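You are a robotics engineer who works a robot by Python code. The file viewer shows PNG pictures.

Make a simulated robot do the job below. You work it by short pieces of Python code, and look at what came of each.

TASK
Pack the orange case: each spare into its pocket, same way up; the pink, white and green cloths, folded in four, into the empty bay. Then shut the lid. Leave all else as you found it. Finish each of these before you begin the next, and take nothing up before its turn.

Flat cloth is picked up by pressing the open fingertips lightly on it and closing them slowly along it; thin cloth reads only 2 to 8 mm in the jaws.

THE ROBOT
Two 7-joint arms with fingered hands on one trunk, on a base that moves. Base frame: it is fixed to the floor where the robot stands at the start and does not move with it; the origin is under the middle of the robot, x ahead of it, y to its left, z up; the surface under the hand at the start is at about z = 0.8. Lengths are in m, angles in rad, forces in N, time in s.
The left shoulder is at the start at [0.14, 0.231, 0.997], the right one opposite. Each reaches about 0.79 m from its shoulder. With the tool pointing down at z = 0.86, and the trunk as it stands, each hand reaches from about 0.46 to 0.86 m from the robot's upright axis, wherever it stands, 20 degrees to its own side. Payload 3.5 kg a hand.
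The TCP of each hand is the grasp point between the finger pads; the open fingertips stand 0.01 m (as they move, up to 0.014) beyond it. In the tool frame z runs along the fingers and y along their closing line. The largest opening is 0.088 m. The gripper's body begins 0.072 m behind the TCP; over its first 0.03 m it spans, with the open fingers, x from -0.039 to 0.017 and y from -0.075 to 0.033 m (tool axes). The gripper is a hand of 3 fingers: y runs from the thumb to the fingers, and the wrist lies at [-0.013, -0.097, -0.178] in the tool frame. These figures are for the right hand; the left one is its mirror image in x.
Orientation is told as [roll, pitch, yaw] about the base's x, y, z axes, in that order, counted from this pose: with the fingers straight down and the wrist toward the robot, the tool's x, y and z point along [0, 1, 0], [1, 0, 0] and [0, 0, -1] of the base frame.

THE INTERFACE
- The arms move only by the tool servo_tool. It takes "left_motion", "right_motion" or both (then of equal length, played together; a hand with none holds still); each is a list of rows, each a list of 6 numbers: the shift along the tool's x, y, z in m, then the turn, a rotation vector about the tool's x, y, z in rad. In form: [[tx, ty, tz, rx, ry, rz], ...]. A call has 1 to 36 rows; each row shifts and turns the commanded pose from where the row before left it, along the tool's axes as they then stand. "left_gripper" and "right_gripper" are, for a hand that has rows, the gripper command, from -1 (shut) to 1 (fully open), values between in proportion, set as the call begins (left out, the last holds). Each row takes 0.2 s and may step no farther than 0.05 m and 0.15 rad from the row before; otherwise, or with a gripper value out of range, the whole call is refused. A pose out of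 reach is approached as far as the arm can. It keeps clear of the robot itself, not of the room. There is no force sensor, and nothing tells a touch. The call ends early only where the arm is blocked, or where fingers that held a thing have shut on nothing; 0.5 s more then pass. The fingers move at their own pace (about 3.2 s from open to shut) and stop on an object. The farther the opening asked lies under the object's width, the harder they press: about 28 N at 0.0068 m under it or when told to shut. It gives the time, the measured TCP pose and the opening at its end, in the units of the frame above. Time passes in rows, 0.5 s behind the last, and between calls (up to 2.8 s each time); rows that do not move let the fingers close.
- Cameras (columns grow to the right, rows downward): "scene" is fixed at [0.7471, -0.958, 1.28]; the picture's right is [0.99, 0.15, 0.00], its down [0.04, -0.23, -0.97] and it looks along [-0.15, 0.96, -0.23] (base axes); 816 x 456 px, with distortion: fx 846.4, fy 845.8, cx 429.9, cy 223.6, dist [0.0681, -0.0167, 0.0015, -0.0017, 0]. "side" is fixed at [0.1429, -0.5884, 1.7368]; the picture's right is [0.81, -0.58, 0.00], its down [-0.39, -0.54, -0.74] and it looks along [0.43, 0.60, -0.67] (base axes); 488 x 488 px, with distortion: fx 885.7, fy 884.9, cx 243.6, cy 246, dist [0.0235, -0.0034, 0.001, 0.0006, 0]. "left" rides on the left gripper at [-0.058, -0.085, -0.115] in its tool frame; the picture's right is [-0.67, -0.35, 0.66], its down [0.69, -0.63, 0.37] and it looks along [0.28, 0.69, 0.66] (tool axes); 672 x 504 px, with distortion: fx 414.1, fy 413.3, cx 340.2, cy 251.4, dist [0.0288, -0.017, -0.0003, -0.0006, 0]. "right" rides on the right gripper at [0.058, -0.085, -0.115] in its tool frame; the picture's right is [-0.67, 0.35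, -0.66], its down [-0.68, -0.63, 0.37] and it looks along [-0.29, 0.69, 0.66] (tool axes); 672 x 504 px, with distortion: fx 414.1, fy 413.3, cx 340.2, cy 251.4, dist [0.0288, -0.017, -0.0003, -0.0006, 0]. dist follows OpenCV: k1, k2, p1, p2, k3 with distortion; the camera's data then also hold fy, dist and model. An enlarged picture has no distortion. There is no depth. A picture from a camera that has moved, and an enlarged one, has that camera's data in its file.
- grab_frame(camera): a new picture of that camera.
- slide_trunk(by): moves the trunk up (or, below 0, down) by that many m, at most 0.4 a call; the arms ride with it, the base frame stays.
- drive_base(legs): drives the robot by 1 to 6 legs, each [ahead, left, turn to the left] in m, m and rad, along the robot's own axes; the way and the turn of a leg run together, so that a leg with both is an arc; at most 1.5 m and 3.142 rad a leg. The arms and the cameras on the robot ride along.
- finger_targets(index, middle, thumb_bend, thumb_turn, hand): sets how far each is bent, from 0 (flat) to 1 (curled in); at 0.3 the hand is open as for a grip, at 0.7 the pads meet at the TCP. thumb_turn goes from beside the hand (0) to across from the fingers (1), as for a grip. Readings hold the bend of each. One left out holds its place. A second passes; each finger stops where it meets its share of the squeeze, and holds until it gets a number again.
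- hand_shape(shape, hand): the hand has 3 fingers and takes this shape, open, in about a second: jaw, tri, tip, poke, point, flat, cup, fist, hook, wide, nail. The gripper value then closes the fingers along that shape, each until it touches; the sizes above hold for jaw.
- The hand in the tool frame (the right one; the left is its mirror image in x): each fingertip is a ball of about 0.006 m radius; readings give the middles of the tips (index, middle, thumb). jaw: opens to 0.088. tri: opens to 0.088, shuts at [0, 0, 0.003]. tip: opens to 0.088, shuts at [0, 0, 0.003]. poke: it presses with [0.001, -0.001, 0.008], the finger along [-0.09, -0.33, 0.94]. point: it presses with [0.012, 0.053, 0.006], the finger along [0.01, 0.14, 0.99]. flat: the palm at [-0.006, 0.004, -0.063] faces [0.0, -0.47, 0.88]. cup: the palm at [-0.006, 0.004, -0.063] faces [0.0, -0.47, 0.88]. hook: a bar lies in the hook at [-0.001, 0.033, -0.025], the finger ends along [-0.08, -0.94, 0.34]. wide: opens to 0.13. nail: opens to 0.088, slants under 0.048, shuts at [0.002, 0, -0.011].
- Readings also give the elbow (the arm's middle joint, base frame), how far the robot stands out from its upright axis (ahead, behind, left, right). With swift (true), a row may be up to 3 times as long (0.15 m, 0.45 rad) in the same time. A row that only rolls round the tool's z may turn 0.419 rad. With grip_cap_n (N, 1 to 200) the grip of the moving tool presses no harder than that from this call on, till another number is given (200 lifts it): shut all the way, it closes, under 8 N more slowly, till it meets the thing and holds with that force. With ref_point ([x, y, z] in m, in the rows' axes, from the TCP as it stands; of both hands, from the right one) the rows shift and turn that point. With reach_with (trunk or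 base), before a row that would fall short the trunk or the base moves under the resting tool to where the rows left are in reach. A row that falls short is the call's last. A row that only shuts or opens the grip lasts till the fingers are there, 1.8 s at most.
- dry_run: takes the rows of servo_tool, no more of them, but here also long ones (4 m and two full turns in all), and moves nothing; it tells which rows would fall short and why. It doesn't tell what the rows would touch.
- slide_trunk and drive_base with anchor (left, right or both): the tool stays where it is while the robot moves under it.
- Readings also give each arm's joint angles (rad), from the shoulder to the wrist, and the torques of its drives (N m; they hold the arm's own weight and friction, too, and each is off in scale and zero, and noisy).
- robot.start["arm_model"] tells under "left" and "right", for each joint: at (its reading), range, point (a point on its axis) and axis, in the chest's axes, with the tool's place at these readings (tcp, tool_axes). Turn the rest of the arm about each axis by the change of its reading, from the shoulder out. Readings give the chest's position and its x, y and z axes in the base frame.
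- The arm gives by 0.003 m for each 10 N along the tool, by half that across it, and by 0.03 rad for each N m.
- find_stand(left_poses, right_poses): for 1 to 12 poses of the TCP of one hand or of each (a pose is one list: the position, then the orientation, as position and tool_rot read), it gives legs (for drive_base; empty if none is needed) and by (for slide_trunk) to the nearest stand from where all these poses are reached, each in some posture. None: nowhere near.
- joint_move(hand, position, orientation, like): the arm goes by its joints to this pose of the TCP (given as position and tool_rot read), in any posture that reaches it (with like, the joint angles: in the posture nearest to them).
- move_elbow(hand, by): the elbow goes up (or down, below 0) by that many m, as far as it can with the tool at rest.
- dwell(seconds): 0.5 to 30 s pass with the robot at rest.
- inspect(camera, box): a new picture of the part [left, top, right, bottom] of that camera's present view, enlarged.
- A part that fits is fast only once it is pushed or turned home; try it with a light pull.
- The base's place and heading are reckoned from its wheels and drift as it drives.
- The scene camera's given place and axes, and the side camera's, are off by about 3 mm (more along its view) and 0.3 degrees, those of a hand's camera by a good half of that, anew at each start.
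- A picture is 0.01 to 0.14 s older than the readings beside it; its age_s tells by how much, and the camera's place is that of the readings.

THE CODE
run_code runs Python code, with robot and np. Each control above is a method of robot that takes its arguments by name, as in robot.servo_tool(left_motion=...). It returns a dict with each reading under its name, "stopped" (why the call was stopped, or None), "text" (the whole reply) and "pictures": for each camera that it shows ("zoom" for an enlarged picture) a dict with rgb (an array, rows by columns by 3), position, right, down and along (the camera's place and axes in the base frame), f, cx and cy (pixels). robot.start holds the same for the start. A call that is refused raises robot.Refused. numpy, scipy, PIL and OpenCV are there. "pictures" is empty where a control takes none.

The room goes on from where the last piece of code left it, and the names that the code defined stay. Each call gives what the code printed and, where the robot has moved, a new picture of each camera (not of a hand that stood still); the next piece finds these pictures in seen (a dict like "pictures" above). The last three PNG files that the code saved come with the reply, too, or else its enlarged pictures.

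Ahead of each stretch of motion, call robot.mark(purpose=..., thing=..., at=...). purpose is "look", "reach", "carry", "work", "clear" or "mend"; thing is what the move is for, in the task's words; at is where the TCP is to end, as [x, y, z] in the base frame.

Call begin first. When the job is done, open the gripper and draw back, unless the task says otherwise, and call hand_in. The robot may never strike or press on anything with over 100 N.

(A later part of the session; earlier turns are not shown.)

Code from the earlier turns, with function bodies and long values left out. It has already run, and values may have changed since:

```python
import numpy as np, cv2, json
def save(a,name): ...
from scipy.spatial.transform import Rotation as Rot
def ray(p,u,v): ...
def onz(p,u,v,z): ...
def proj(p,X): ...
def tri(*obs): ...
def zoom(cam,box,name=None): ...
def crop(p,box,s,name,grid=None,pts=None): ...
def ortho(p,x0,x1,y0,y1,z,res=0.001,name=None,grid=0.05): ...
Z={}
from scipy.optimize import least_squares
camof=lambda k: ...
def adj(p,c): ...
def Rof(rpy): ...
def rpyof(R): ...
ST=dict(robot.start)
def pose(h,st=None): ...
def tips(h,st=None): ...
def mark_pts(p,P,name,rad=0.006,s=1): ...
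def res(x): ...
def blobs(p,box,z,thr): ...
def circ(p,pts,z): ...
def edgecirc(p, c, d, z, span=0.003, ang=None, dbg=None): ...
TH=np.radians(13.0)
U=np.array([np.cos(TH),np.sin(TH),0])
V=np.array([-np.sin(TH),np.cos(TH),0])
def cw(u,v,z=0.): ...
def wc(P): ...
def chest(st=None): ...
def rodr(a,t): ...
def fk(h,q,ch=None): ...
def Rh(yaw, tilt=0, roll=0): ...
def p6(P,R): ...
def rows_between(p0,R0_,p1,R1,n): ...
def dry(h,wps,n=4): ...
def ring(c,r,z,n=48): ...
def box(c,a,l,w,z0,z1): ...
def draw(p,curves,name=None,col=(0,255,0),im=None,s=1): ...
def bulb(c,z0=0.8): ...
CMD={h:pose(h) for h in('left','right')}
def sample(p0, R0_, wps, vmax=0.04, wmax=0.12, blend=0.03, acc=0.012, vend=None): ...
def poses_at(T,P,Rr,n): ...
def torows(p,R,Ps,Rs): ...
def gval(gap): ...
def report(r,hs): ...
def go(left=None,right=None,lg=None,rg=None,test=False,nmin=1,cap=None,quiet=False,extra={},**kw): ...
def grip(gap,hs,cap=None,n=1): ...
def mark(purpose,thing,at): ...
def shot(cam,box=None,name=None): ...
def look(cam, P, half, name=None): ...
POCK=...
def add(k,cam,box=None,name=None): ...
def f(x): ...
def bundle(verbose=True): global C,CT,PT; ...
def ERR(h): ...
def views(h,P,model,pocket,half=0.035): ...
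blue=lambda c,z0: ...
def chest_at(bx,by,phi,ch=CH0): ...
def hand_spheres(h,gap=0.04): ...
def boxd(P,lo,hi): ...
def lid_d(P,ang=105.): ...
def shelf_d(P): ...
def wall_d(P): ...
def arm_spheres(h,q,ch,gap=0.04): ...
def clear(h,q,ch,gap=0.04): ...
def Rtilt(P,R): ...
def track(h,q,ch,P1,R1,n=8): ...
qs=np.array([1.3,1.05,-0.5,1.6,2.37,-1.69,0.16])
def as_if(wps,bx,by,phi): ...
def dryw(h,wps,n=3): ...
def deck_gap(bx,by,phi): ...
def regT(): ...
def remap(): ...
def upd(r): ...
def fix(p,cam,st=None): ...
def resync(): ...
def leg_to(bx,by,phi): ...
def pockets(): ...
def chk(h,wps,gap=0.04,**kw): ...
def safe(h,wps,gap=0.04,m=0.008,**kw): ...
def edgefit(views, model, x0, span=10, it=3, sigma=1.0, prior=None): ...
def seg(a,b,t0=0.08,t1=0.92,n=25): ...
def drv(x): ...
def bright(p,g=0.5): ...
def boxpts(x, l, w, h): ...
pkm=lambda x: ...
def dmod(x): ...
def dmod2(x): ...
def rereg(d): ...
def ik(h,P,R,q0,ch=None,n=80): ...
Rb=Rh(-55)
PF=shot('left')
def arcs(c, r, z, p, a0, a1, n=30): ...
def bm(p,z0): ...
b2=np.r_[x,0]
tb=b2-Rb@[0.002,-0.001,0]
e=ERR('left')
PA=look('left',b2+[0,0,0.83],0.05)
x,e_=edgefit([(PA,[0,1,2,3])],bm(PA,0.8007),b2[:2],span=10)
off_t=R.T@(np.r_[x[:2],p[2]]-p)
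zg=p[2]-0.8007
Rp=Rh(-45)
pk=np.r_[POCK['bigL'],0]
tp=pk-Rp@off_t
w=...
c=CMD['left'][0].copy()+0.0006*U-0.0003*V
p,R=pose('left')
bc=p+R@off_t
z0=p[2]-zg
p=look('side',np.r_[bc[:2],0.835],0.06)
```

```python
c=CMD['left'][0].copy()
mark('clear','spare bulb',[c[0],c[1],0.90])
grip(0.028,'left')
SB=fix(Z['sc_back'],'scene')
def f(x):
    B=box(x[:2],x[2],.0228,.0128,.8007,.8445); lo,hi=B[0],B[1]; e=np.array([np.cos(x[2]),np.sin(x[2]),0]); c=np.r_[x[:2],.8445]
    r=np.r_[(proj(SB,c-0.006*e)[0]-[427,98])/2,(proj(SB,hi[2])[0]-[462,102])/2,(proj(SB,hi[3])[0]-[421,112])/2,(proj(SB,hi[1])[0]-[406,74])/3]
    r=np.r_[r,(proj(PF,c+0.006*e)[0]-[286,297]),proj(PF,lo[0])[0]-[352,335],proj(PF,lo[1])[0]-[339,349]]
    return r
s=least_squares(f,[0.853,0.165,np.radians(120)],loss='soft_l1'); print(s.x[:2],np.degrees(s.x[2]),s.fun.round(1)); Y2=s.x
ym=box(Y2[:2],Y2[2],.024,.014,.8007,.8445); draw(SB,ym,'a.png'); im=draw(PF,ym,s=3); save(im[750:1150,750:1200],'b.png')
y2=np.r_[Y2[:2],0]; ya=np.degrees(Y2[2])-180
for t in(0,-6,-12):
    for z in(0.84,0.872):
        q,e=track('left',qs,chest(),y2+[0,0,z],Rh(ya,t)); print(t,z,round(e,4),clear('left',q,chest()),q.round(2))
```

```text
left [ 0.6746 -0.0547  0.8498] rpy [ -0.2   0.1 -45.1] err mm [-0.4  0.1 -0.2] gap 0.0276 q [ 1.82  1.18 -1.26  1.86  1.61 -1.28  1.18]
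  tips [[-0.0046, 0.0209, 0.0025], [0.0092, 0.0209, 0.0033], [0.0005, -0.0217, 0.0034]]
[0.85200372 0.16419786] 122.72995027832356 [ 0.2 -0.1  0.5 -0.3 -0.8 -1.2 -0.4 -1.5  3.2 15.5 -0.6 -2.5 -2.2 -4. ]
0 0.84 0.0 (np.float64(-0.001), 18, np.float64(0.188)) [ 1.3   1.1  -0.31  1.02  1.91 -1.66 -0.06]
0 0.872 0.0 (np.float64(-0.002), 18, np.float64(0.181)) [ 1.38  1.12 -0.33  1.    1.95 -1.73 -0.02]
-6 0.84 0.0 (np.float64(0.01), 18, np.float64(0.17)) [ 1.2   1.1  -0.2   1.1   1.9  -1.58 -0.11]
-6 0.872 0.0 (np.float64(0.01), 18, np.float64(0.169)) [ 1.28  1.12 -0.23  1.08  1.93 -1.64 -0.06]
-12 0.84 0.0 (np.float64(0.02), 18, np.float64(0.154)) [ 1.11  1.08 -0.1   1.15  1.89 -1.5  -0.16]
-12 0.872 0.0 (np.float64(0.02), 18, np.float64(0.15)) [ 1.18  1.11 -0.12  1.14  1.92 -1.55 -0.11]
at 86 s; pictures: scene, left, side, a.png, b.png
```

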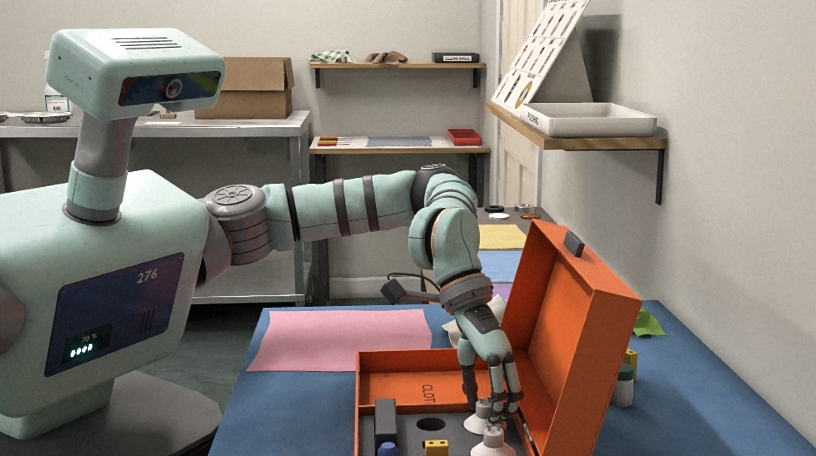

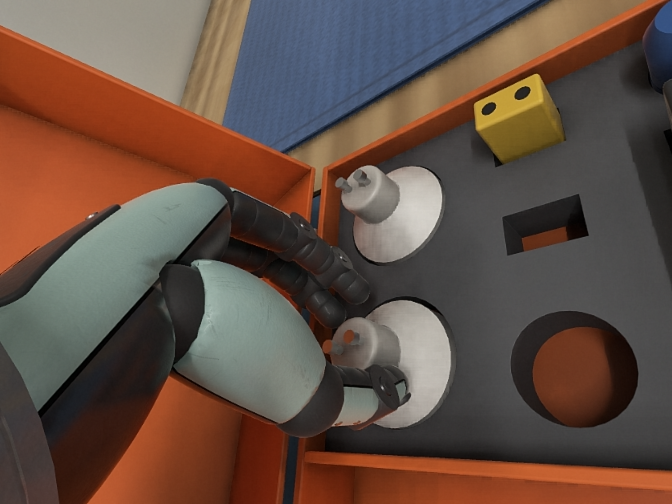

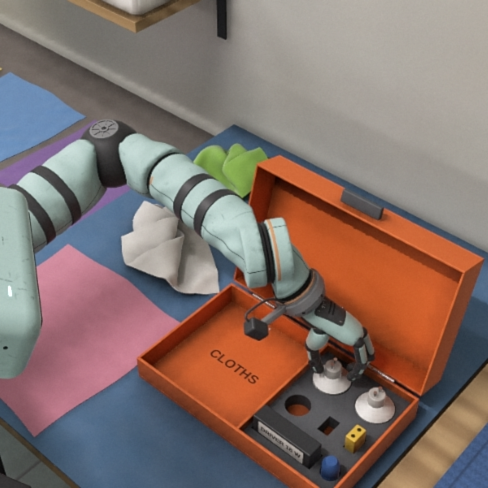

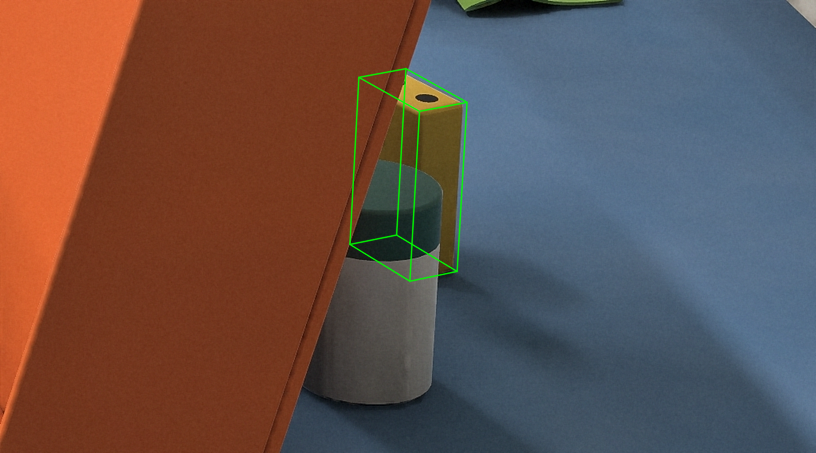

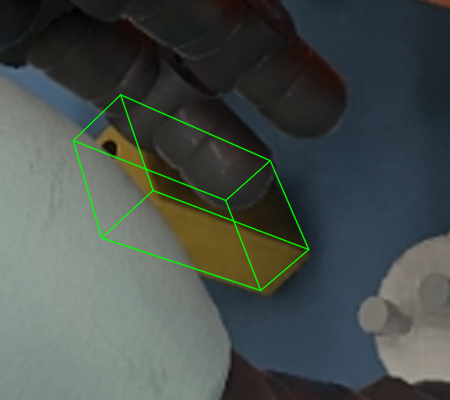

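```python
y2=np.array([0.852,0.165,0]); Ry=Rh(ya,-7,-7); ty=y2-Ry@[0.002,-0.001,0.003]*[1,1,0]
c=CMD['left'][0].copy()
for t,ro in[(-7,-7)]:
    q,e=track('left',qs,chest(),y2+[0,0,0.84],Rh(ya,t,ro)); print(round(e,4),clear('left',q,chest()),q.round(2))
w=[([c[0],c[1],0.905],Rp),(cw(0.125,-0.12,0.925),Rp),(cw(0.11,0.085,0.94),Rh(-55)),(cw(0.345,0.075,0.90),Ry),(ty+[0,0,0.868],Ry)]
w2=[(ty+[0,0,0.84],Ry),(cw(0.345,0.075,0.90),Ry),(cw(0.11,0.085,0.94),Rh(-45,-7,-7)),(np.r_[POCK['p1'],0.92],Rh(13,-7,-7)),(np.r_[POCK['p1'],0.845],Rh(13,-7,-7))]
print(dryw('left',w+w2))
safe('left',w,blend=0.05)
go(left=[([c[0],c[1],0.875],Rp)],vend=0.012,quiet=True)
mark('reach','spare yellow connector',ty+[0,0,0.84])
go(left=w,lg=0.042,blend=0.05)
ym=box(y2,Y2[2],.024,.014,.8007,.8445)
PA=look('left',y2+[0,0,0.83],0.04); draw(PA,ym,'a.png'); PF=shot('left')
p=look('scene',y2+[0,0,0.85],0.05); im=mark_pts(p,tips('left'),None); draw(p,ym,'b.png',im=im)
```

```text
0.0 (np.float64(0.021), 18, np.float64(0.158)) [ 1.26  1.05 -0.16  0.95  1.98 -1.68 -0.12]
every row is in reach
left lid (np.float64(0.016), 'sphere', 5, 'row', 0) shelf 0.050 lowest arm 0.922 ikerr 0.000 [ 1.49  1.3  -0.84  0.96  2.4  -1.39 -0.25]
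21 rows: every row is in reach
left [0.8508 0.1629 0.8664] rpy [ -6.8  -6.9 -57.6] err mm [-0.2 -0.7 -1.6] gap 0.0409 q [ 1.66  1.36 -1.19  0.99  2.58 -1.25 -0.36]
at 92 s; pictures: scene, left, side, a.png, b.png
```

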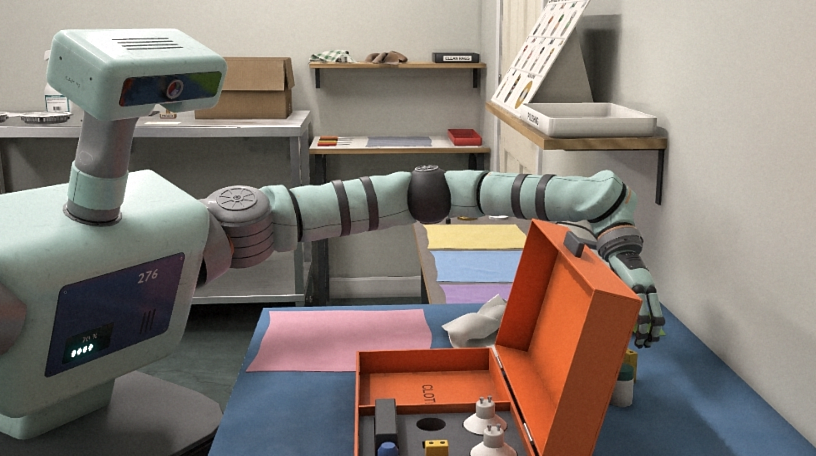

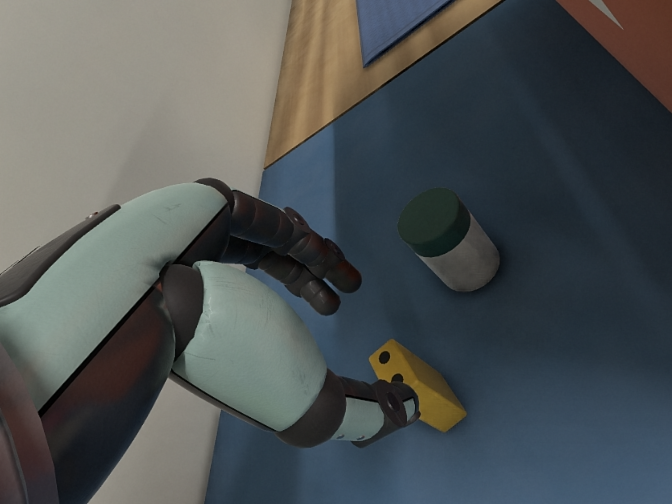

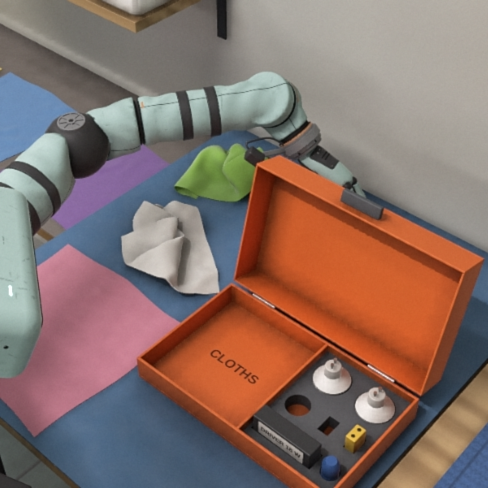

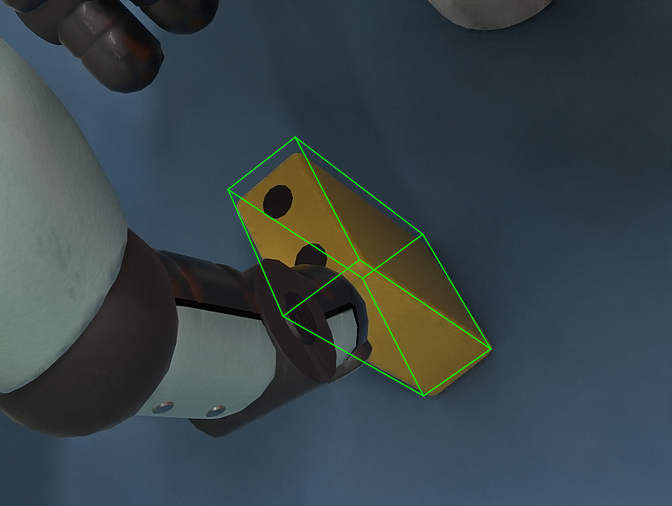

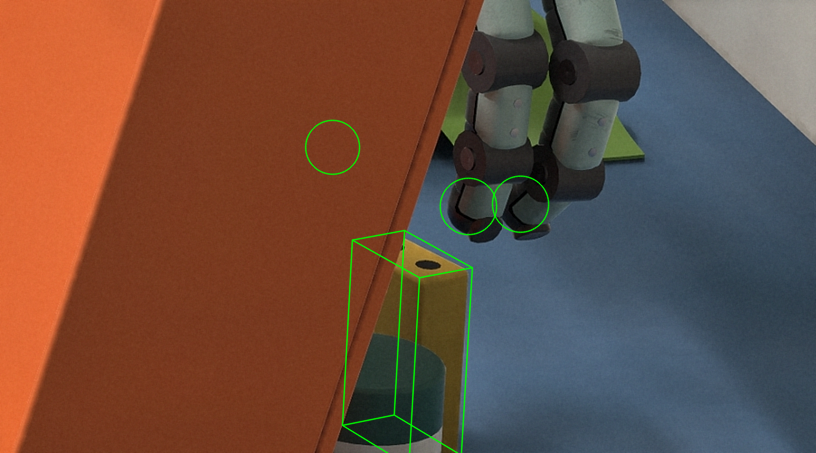

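```python
def ymod(x):
    B=box(x[:2],x[2],.0235,.0135,.8008,.8443); lo,hi=B[0],B[1]
    return [seg(hi[2],hi[3],.2,.8),seg(hi[3],lo[3]),seg(lo[3],lo[0]),seg(lo[0],lo[1],.2,.8),seg(lo[1],hi[1],.08,.35),seg(hi[2],hi[1],.1,.4)]
print(onz(PA,278,201,.8445),onz(PA,311,260,.8445))
x,e_=edgefit([(PA,[0,1,2,3,4,5])],ymod,[0.8515,0.1662,Y2[2]],span=7); print(x[:2],np.degrees(x[2]),e_); draw(PA,ymod(x),'a.png'); Y2=x
PJ=look('left',[0.838,0.098,0.825],0.04); save(PJ['rgb'],'b.png')
```

```text
[0.85440142 0.16153293 0.8445    ] [0.84750759 0.1710085  0.8445    ]
[0.85115911 0.16586214] 126.80285896497838 0.63
at 92 s; pictures: a.png, b.png
```

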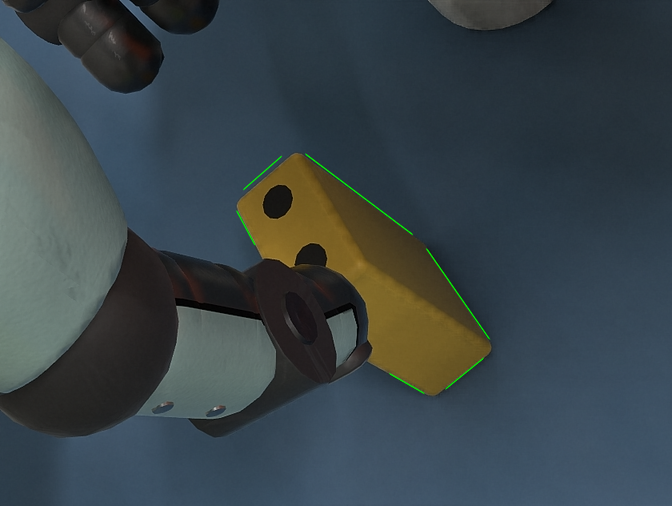

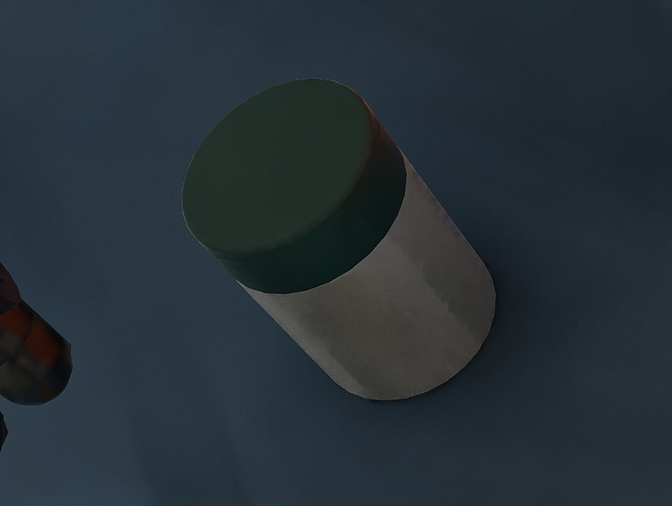

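```python
def jm(p,z0): return lambda x:[arcs(x,.016,z0,p,-75,75),arcs(x,.016,z0+x[2],p,-80,80),arcs(x,.0157,z0+x[3],p,100,260)]
J,e_=edgefit([(PJ,[0,1,2])],jm(PJ,0.8007),[0.837,0.098,0.036,0.047],span=14); print('jar',J,e_); draw(PJ,jm(PJ,0.8007)(J),'b.png')
y2=np.array([0.8511,0.1661,0]); Ry=Rh(-53.8,-7,-7); ty=y2+[0,0,0.8355]-Ry@[0.002,-0.0015,0.003]; e=ERR('left')
w=[(ty+[0,0,0.018]-e,Ry),(ty-e,Ry)]
safe('left',w,m=0.008)
go(left=w,vmax=0.012,blend=0.005)
grip(0,'left',cap=9)
PA=look('left',y2+[0,0,0.83],0.04); draw(PA,box(y2,Y2[2],.024,.014,.8007,.8445),'a.png')
p=look('scene',y2+[0,0,0.83],0.04); im=mark_pts(p,tips('left'),None); draw(p,box(y2,Y2[2],.024,.014,.8007,.8445),'c.png',im=im)
```

```text
jar [0.83808397 0.09535691 0.03480951 0.04619678] 0.51
left lid (np.float64(0.014), 'sphere', 18, 'row', 1) shelf 0.149 lowest arm 0.897 ikerr 0.000 [ 1.38  1.3  -0.75  1.04  2.29 -1.29 -0.2 ]
3 rows: every row is in reach
left [0.8506 0.164  0.8396] rpy [ -6.9  -6.8 -54.1] err mm [ 0.  -1.  -0.9] gap 0.0409 q [ 1.6   1.38 -1.2   1.05  2.52 -1.12 -0.34]
left [0.8508 0.1644 0.8395] rpy [ -6.9  -6.8 -54.1] err mm [ 0.2 -0.6 -1. ] gap 0.0192 q [ 1.6   1.38 -1.2   1.05  2.52 -1.12 -0.34]
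  tips [[-0.0048, 0.0156, 0.0031], [0.0083, 0.0152, 0.0042], [0.0002, -0.0168, 0.0025]]
at 94 s; pictures: scene, left, side, b.png, a.png, c.png
```

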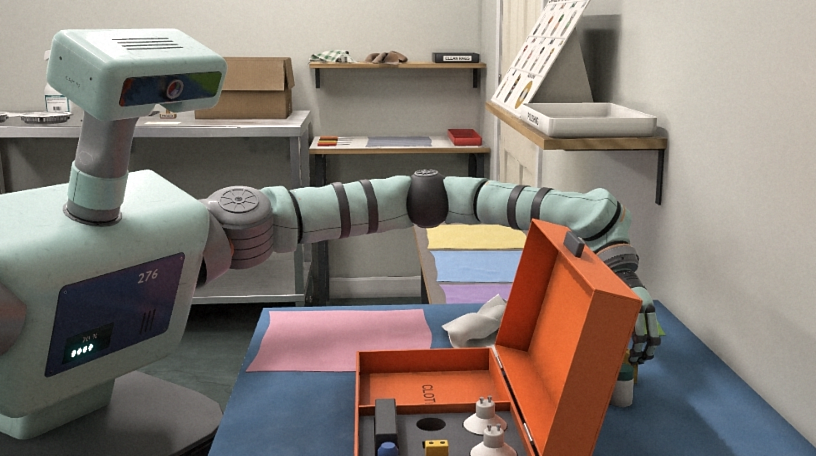

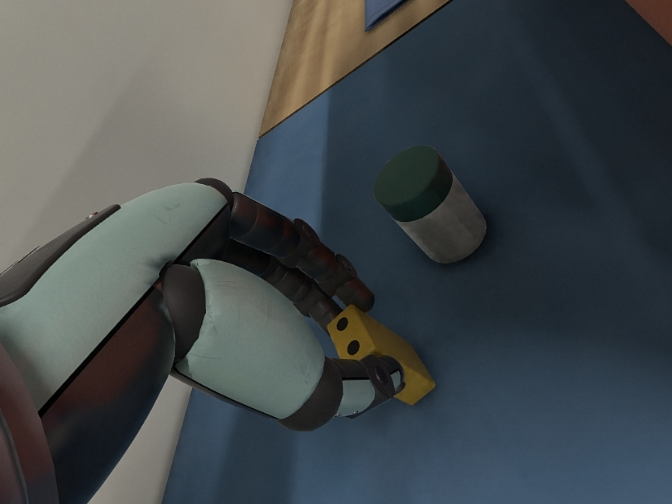

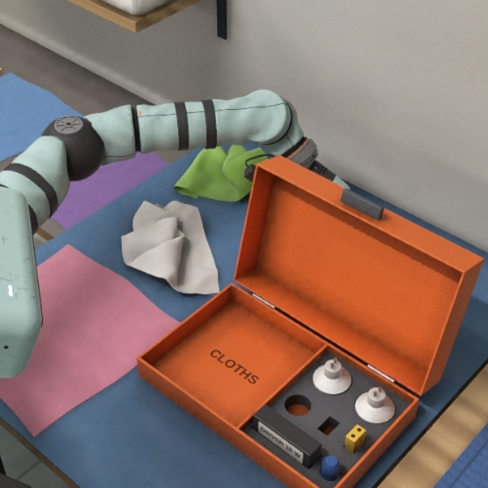

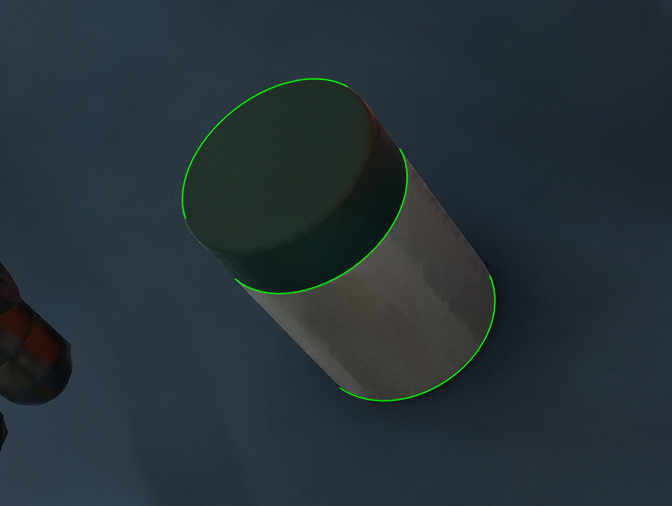

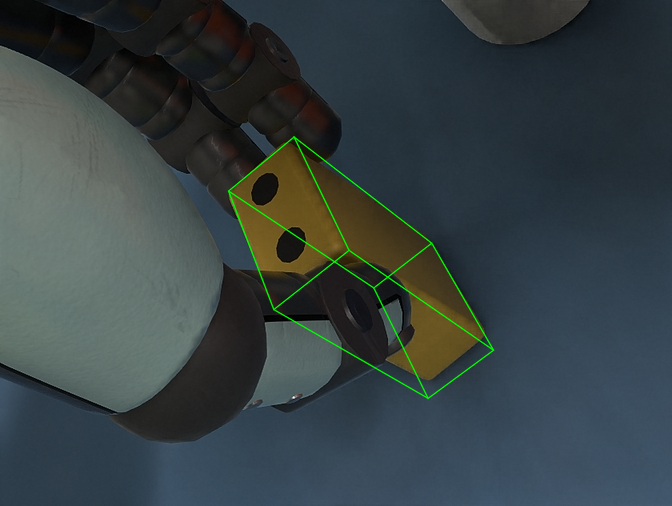

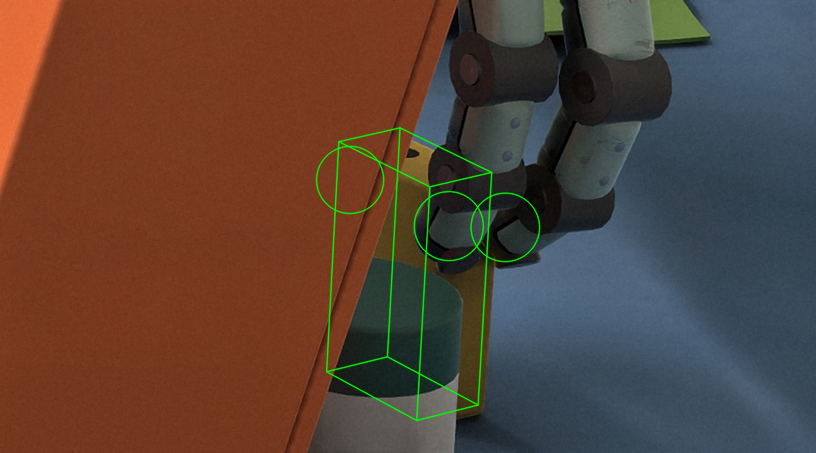

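```python
p,R=pose('left'); off_b=R.T@(np.r_[y2[:2]+0.002*R[:2,1],0.8007]-p)   # bottom centre in the tool frame
Rp=Rh(12.8,-7,-7); pk=np.r_[POCK['p1'],0]; tp=pk+[0,0,0.836]-Rp@off_b; c=CMD['left'][0]
w=[([c[0],c[1],0.858],Ry),(cw(0.345,0.08,0.905),Ry),(cw(0.11,0.09,0.94),Rh(-50,-7,-7)),([tp[0],tp[1],0.925],Rp),(tp,Rp)]
safe('left',w,gap=0.025,blend=0.05)
mark('carry','spare yellow connector',tp-[0,0,0.028])
go(left=w,blend=0.05)
p,R=pose('left'); bc=p+R@off_b; print(wc(bc)-wc(pk))
VW=views('left',np.r_[bc[:2],0.85],box(bc,TH,.024,.014,bc[2],bc[2]+.0438),box(pk,TH,.026,.016,.826,.826)[:1])
```

```text
left lid (np.float64(0.015), 'sphere', 18, 'row', 0) shelf 0.046 lowest arm 0.910 ikerr 0.000 [ 2.33  0.78 -1.73  1.86  1.85 -1.88  2.82]
23 rows: every row is in reach
left [ 0.6217 -0.1062  0.8741] rpy [-6.8 -7.1 12.6] err mm [-0.9 -0.3 -0.7] gap 0.018 q [ 2.05  0.79 -1.38  1.87  1.87 -2.27  2.93]
[-8.20839652e-04  4.60401824e-05  8.35305664e-01]
at 101 s; pictures: scene, left, side, a.png, b.png, c.png
```

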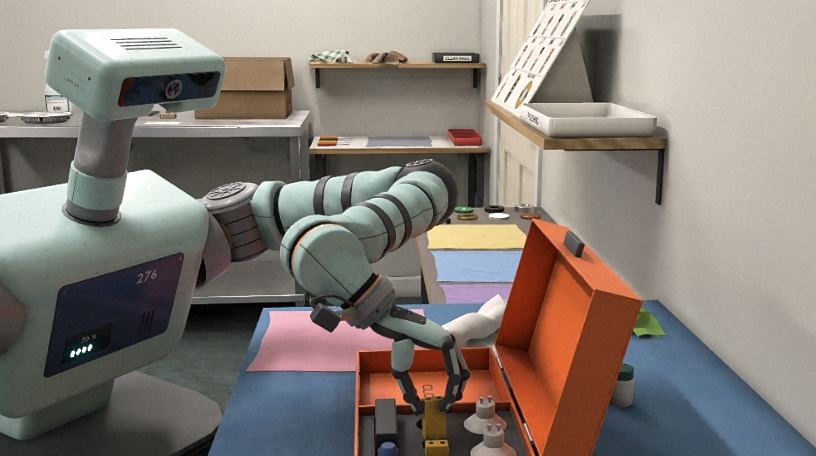

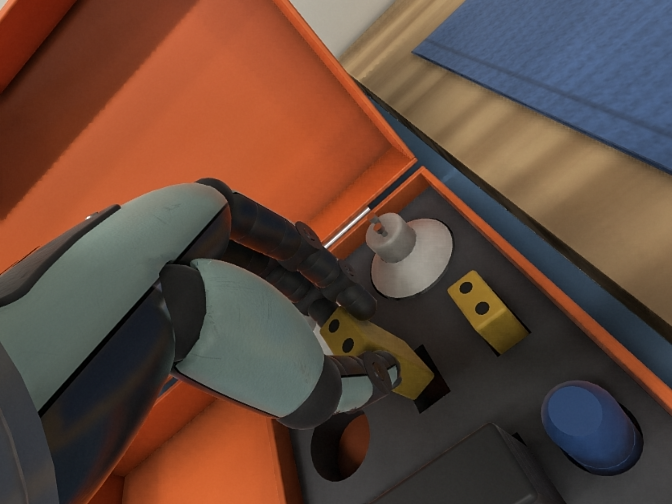

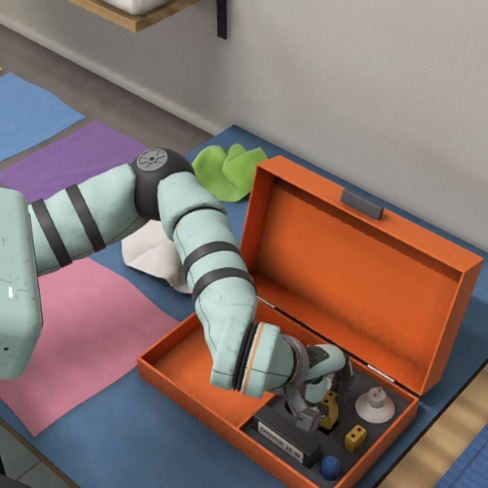

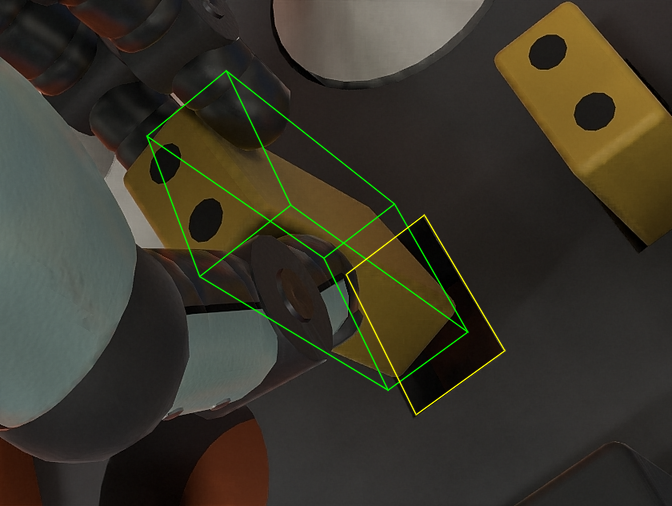

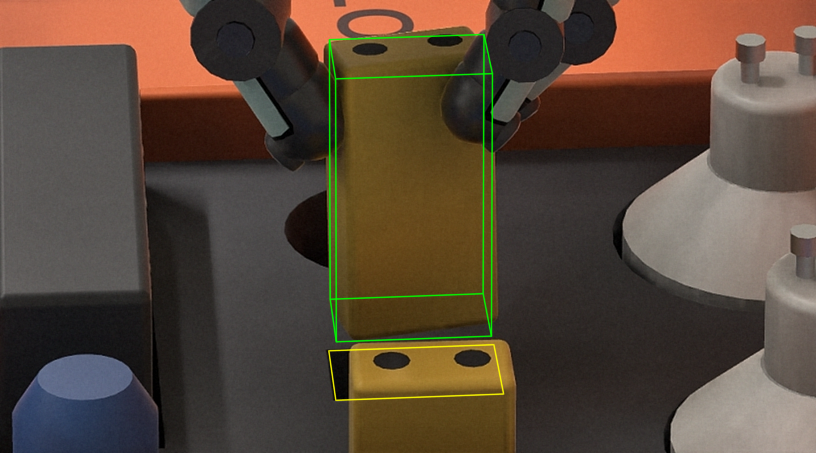

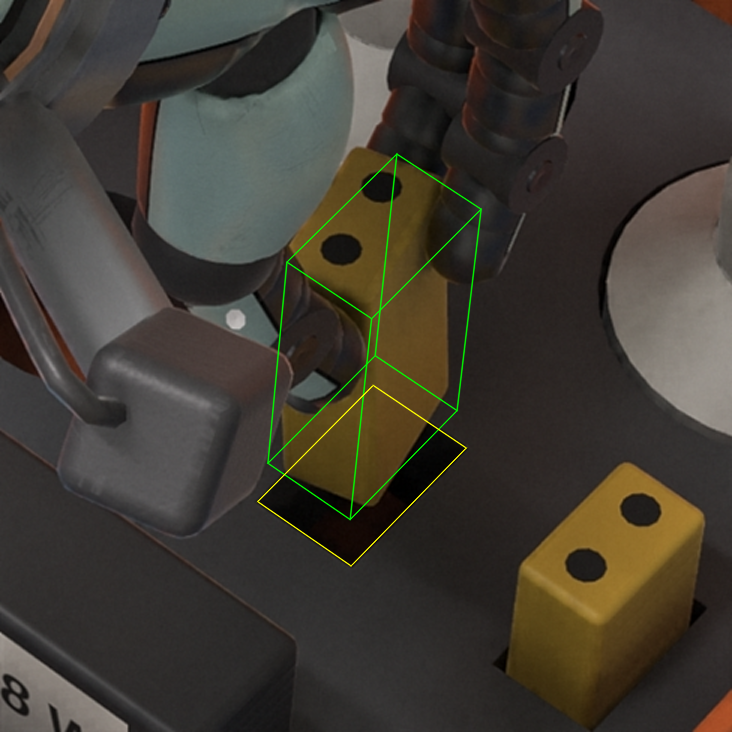

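```python
HP,SP,DP=VW
def hole(x,s): return boxpts(x,.0235,.0135,.0437)(s*0.012/0.0235,0,1)
def f(x):
    c=boxpts(x,.0228,.0128,.0437); o=np.array([x[6],x[7],0]); s15=lambda u,v:np.array([(u+.5)/1.5-.5,(v+.5)/1.5-.5])
    r=[proj(HP,hole(x,1)+o)[0]-[165,162],proj(HP,hole(x,-1)+o)[0]-[206,219],proj(SP,hole(x,1))[0]-[445,41],proj(SP,hole(x,-1))[0]-[370,49],
       proj(DP,hole(x,1))[0]-s15(381,186),proj(DP,hole(x,-1))[0]-s15(341,249),
       (proj(HP,c(-1,-1,0)+o)[0]-[456,311])/3,(proj(HP,c(-1,1,0)+o)[0]-[398,377])/3,(proj(SP,c(-1,-1,0))[0]-[351,338])/3,(proj(SP,c(1,-1,0))[0]-[497,320])/3,
       (proj(DP,c(-1,-1,0))[0]-s15(373,507))/2,(proj(DP,c(1,-1,0))[0]-s15(449,388))/2,(proj(DP,c(-1,1,0))[0]-s15(286,472))/2,x[6:8]/0.0006]
    return np.concatenate(r)
s=least_squares(f,np.r_[bc,0,0,0.2,0,0],x_scale=0.001); x=s.x; print(s.fun.round(1))
print('rel pocket uvz',(wc(x[:3])-wc(pk)).round(4),'rot deg (u,v,z)',np.degrees([x[3:6]@U,x[3:6]@V,x[5]]).round(2),x[6:])
def boxc(x,l,w,h):
    c=boxpts(x,l,w,h); q=[(1,1),(1,-1),(-1,-1),(-1,1),(1,1)]
    return [np.array([c(a,b,z) for a,b in q]) for z in(0,1)]+[np.array([c(a,b,0),c(a,b,1)]) for a,b in q[:4]]
draw(HP,boxc(x,.0235,.0135,.0437),'a.png');draw(SP,boxc(x,.0235,.0135,.0437),'b.png');draw(DP,boxc(x,.0235,.0135,.0437),'c.png',s=1.5); YF=x
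Rc=Rot.from_rotvec(x[3:6]).as_matrix().T; print(np.degrees(rpyof(Rc@CMD['left'][1])),ST['left_fingertips'])
```

```text
[ 0.3 -0.5 -0.4  0.3  0.5 -1.1  0.5 -0.2 -0.1  1.2 -0.5  0.7  0.8 -0.5
  0.3  0.4  1.4  0.4  0.2  0.1 -0.6  0.  -1.   0.2  0.1  0.2 -0.3  1.1]
rel pocket uvz [1.000e-04 0.000e+00 8.357e-01] rot deg (u,v,z) [-5.21 -0.66 10.64] [-0.00018061  0.00068974]
[-1.85934665 -5.81305875  1.57867094] [[-0.0053, 0.0107, 0.0025], [0.009, 0.0161, 0.0037], [0.0007, -0.0147, 0.0017]]
at 101 s; pictures: a.png, b.png, c.png
```

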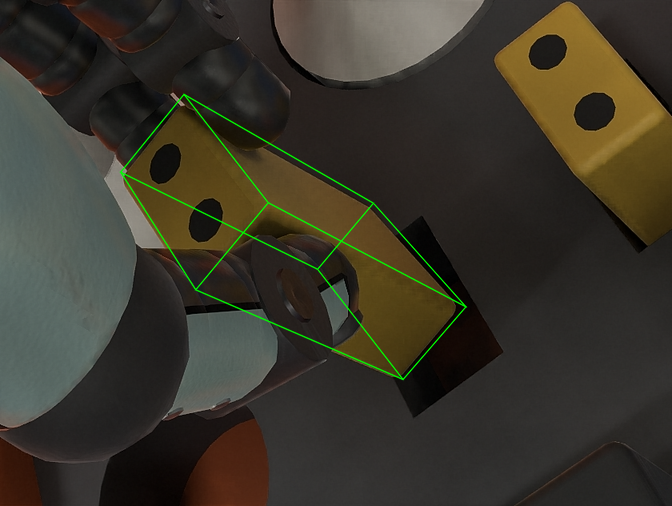

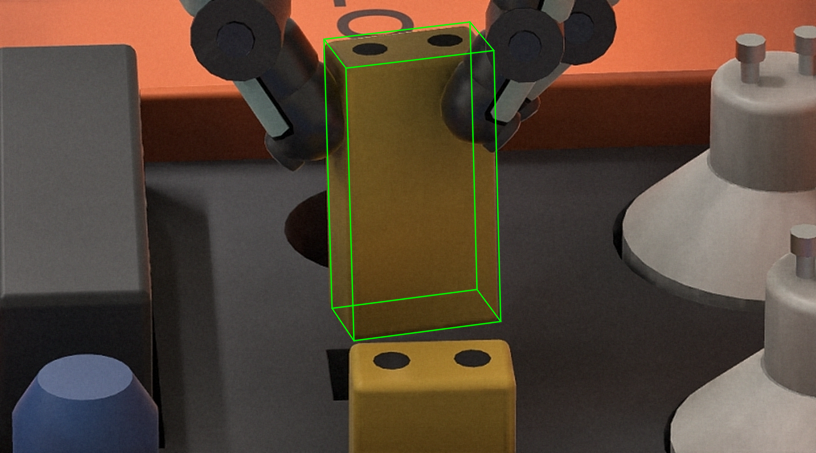

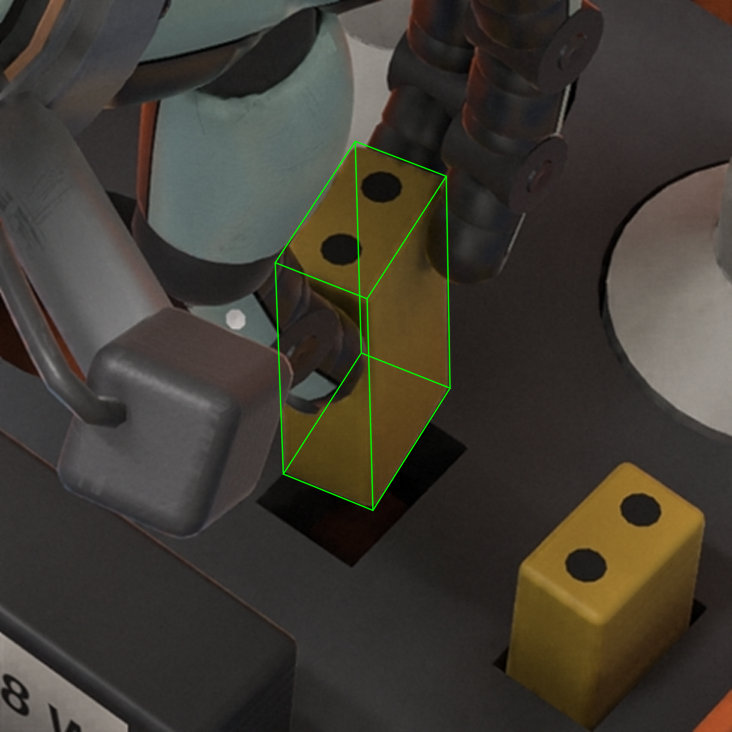

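```python
def correct(h,x,zb,pk):
    Rc=Rot.from_rotvec(x[3:6]).as_matrix().T; p,R=pose(h); e=ERR(h)
    return np.r_[pk[:2],zb]+Rc@(p-x[:3])-e,Rc@CMD[h][1]
P,Rp=correct('left',YF,0.829,pk)
go(left=[(P,Rp)],vmax=0.012,wmax=0.05,acc=0.006)
bc=np.r_[pk[:2],0.829]
VW=views('left',np.r_[bc[:2],0.845],box(bc,TH,.0235,.0135,bc[2],bc[2]+.0437),box(pk,TH,.026,.016,.826,.826)[:1]); print(ST['left_fingertips'])
```

```text
left [ 0.622  -0.109   0.8671] rpy [-1.9 -6.   1.4] err mm [-1.1  0.  -0.7] gap 0.0183 q [ 1.97  0.8  -1.3   1.87  1.78 -2.22  2.65]
[[-0.0053, 0.0107, 0.0025], [0.009, 0.0161, 0.0037], [0.0007, -0.0147, 0.0017]]
at 103 s; pictures: scene, left, side, a.png, b.png, c.png
```

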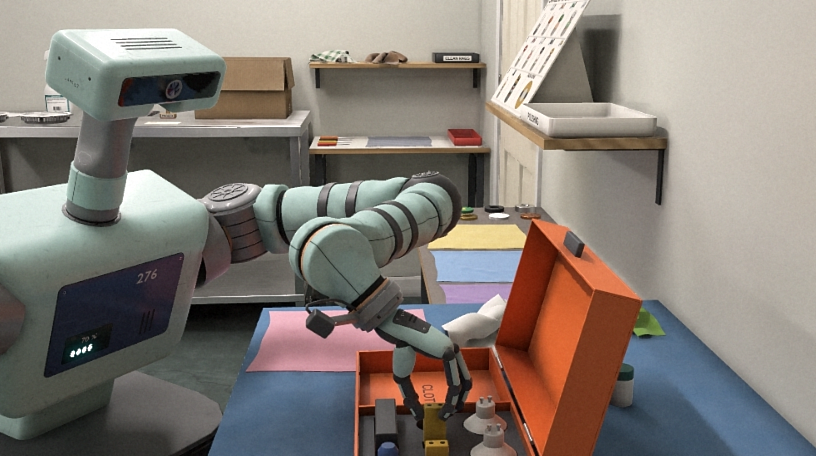

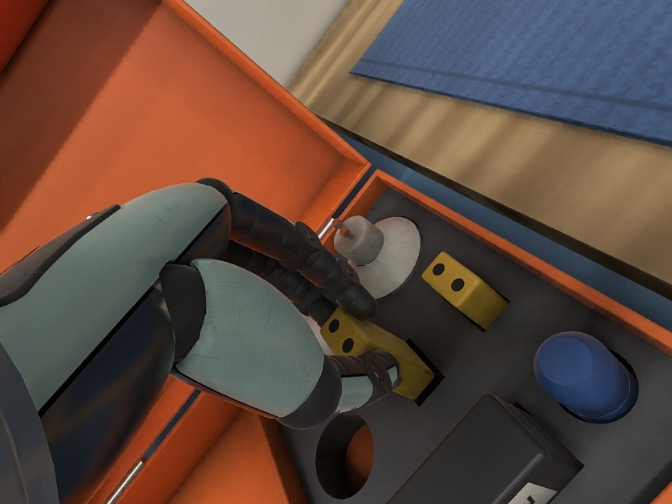

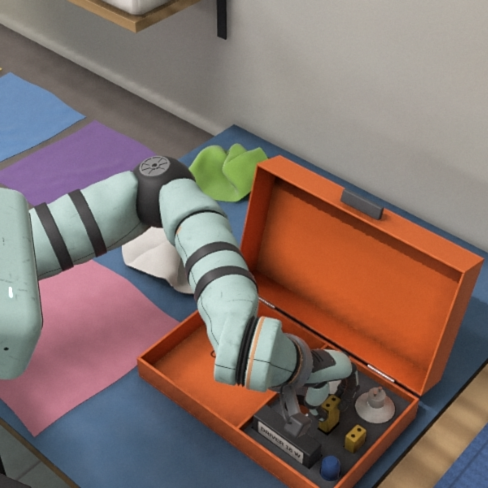

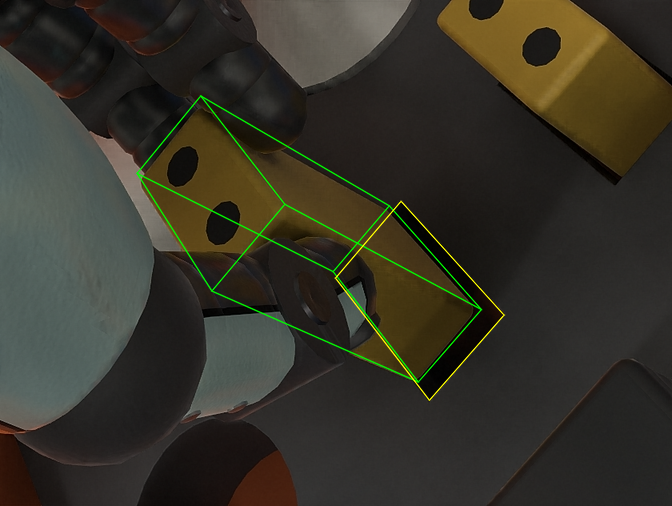

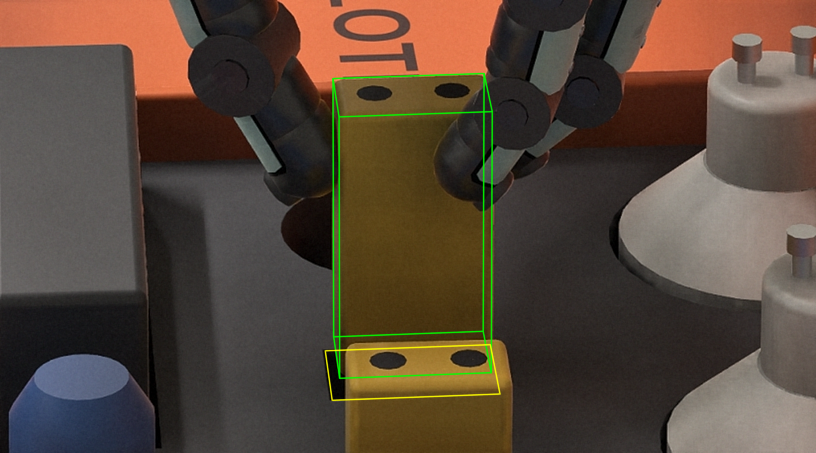

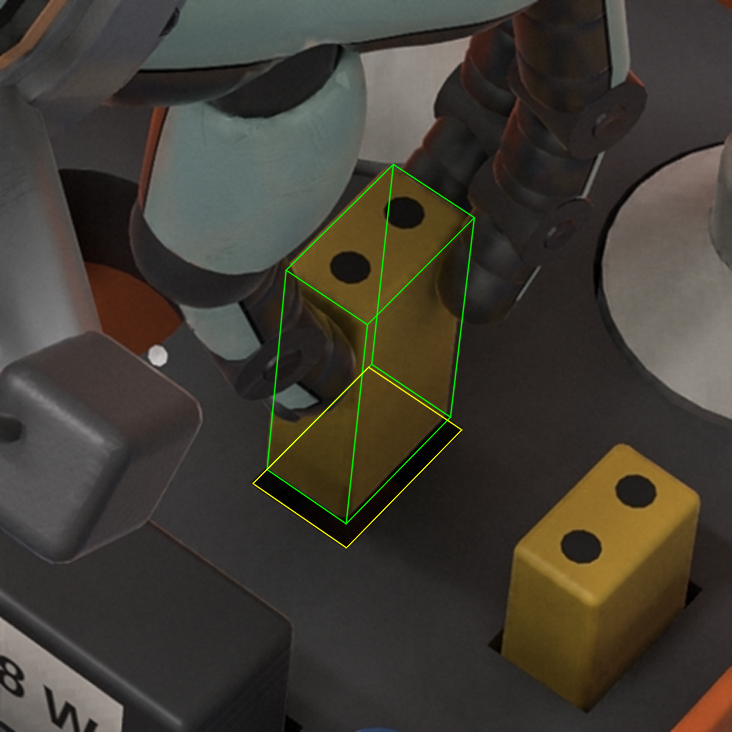

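```python
c=CMD['left'][0].copy()-0.0003*V
go(left=[(c-[0,0,0.021],Rp)],vmax=0.006,acc=0.004)
p=look('side',np.r_[pk[:2],0.835],0.05); draw(p,box(pk,TH,.0235,.0135,.808,.8517)[1:2],'a.png',s=1.5)
p=look('scene',np.r_[pk[:2],0.845],0.035); draw(p,box(pk,TH,.0235,.0135,.808,.8517)[1:2],'b.png')
```

```text
left [ 0.6226 -0.1096  0.8463] rpy [-1.9 -6.   1.5] err mm [-0.6 -0.3 -0.5] gap 0.0183 q [ 1.91  0.78 -1.3   1.87  1.72 -2.21  2.66]
at 104 s; pictures: scene, left, side, a.png, b.png
```

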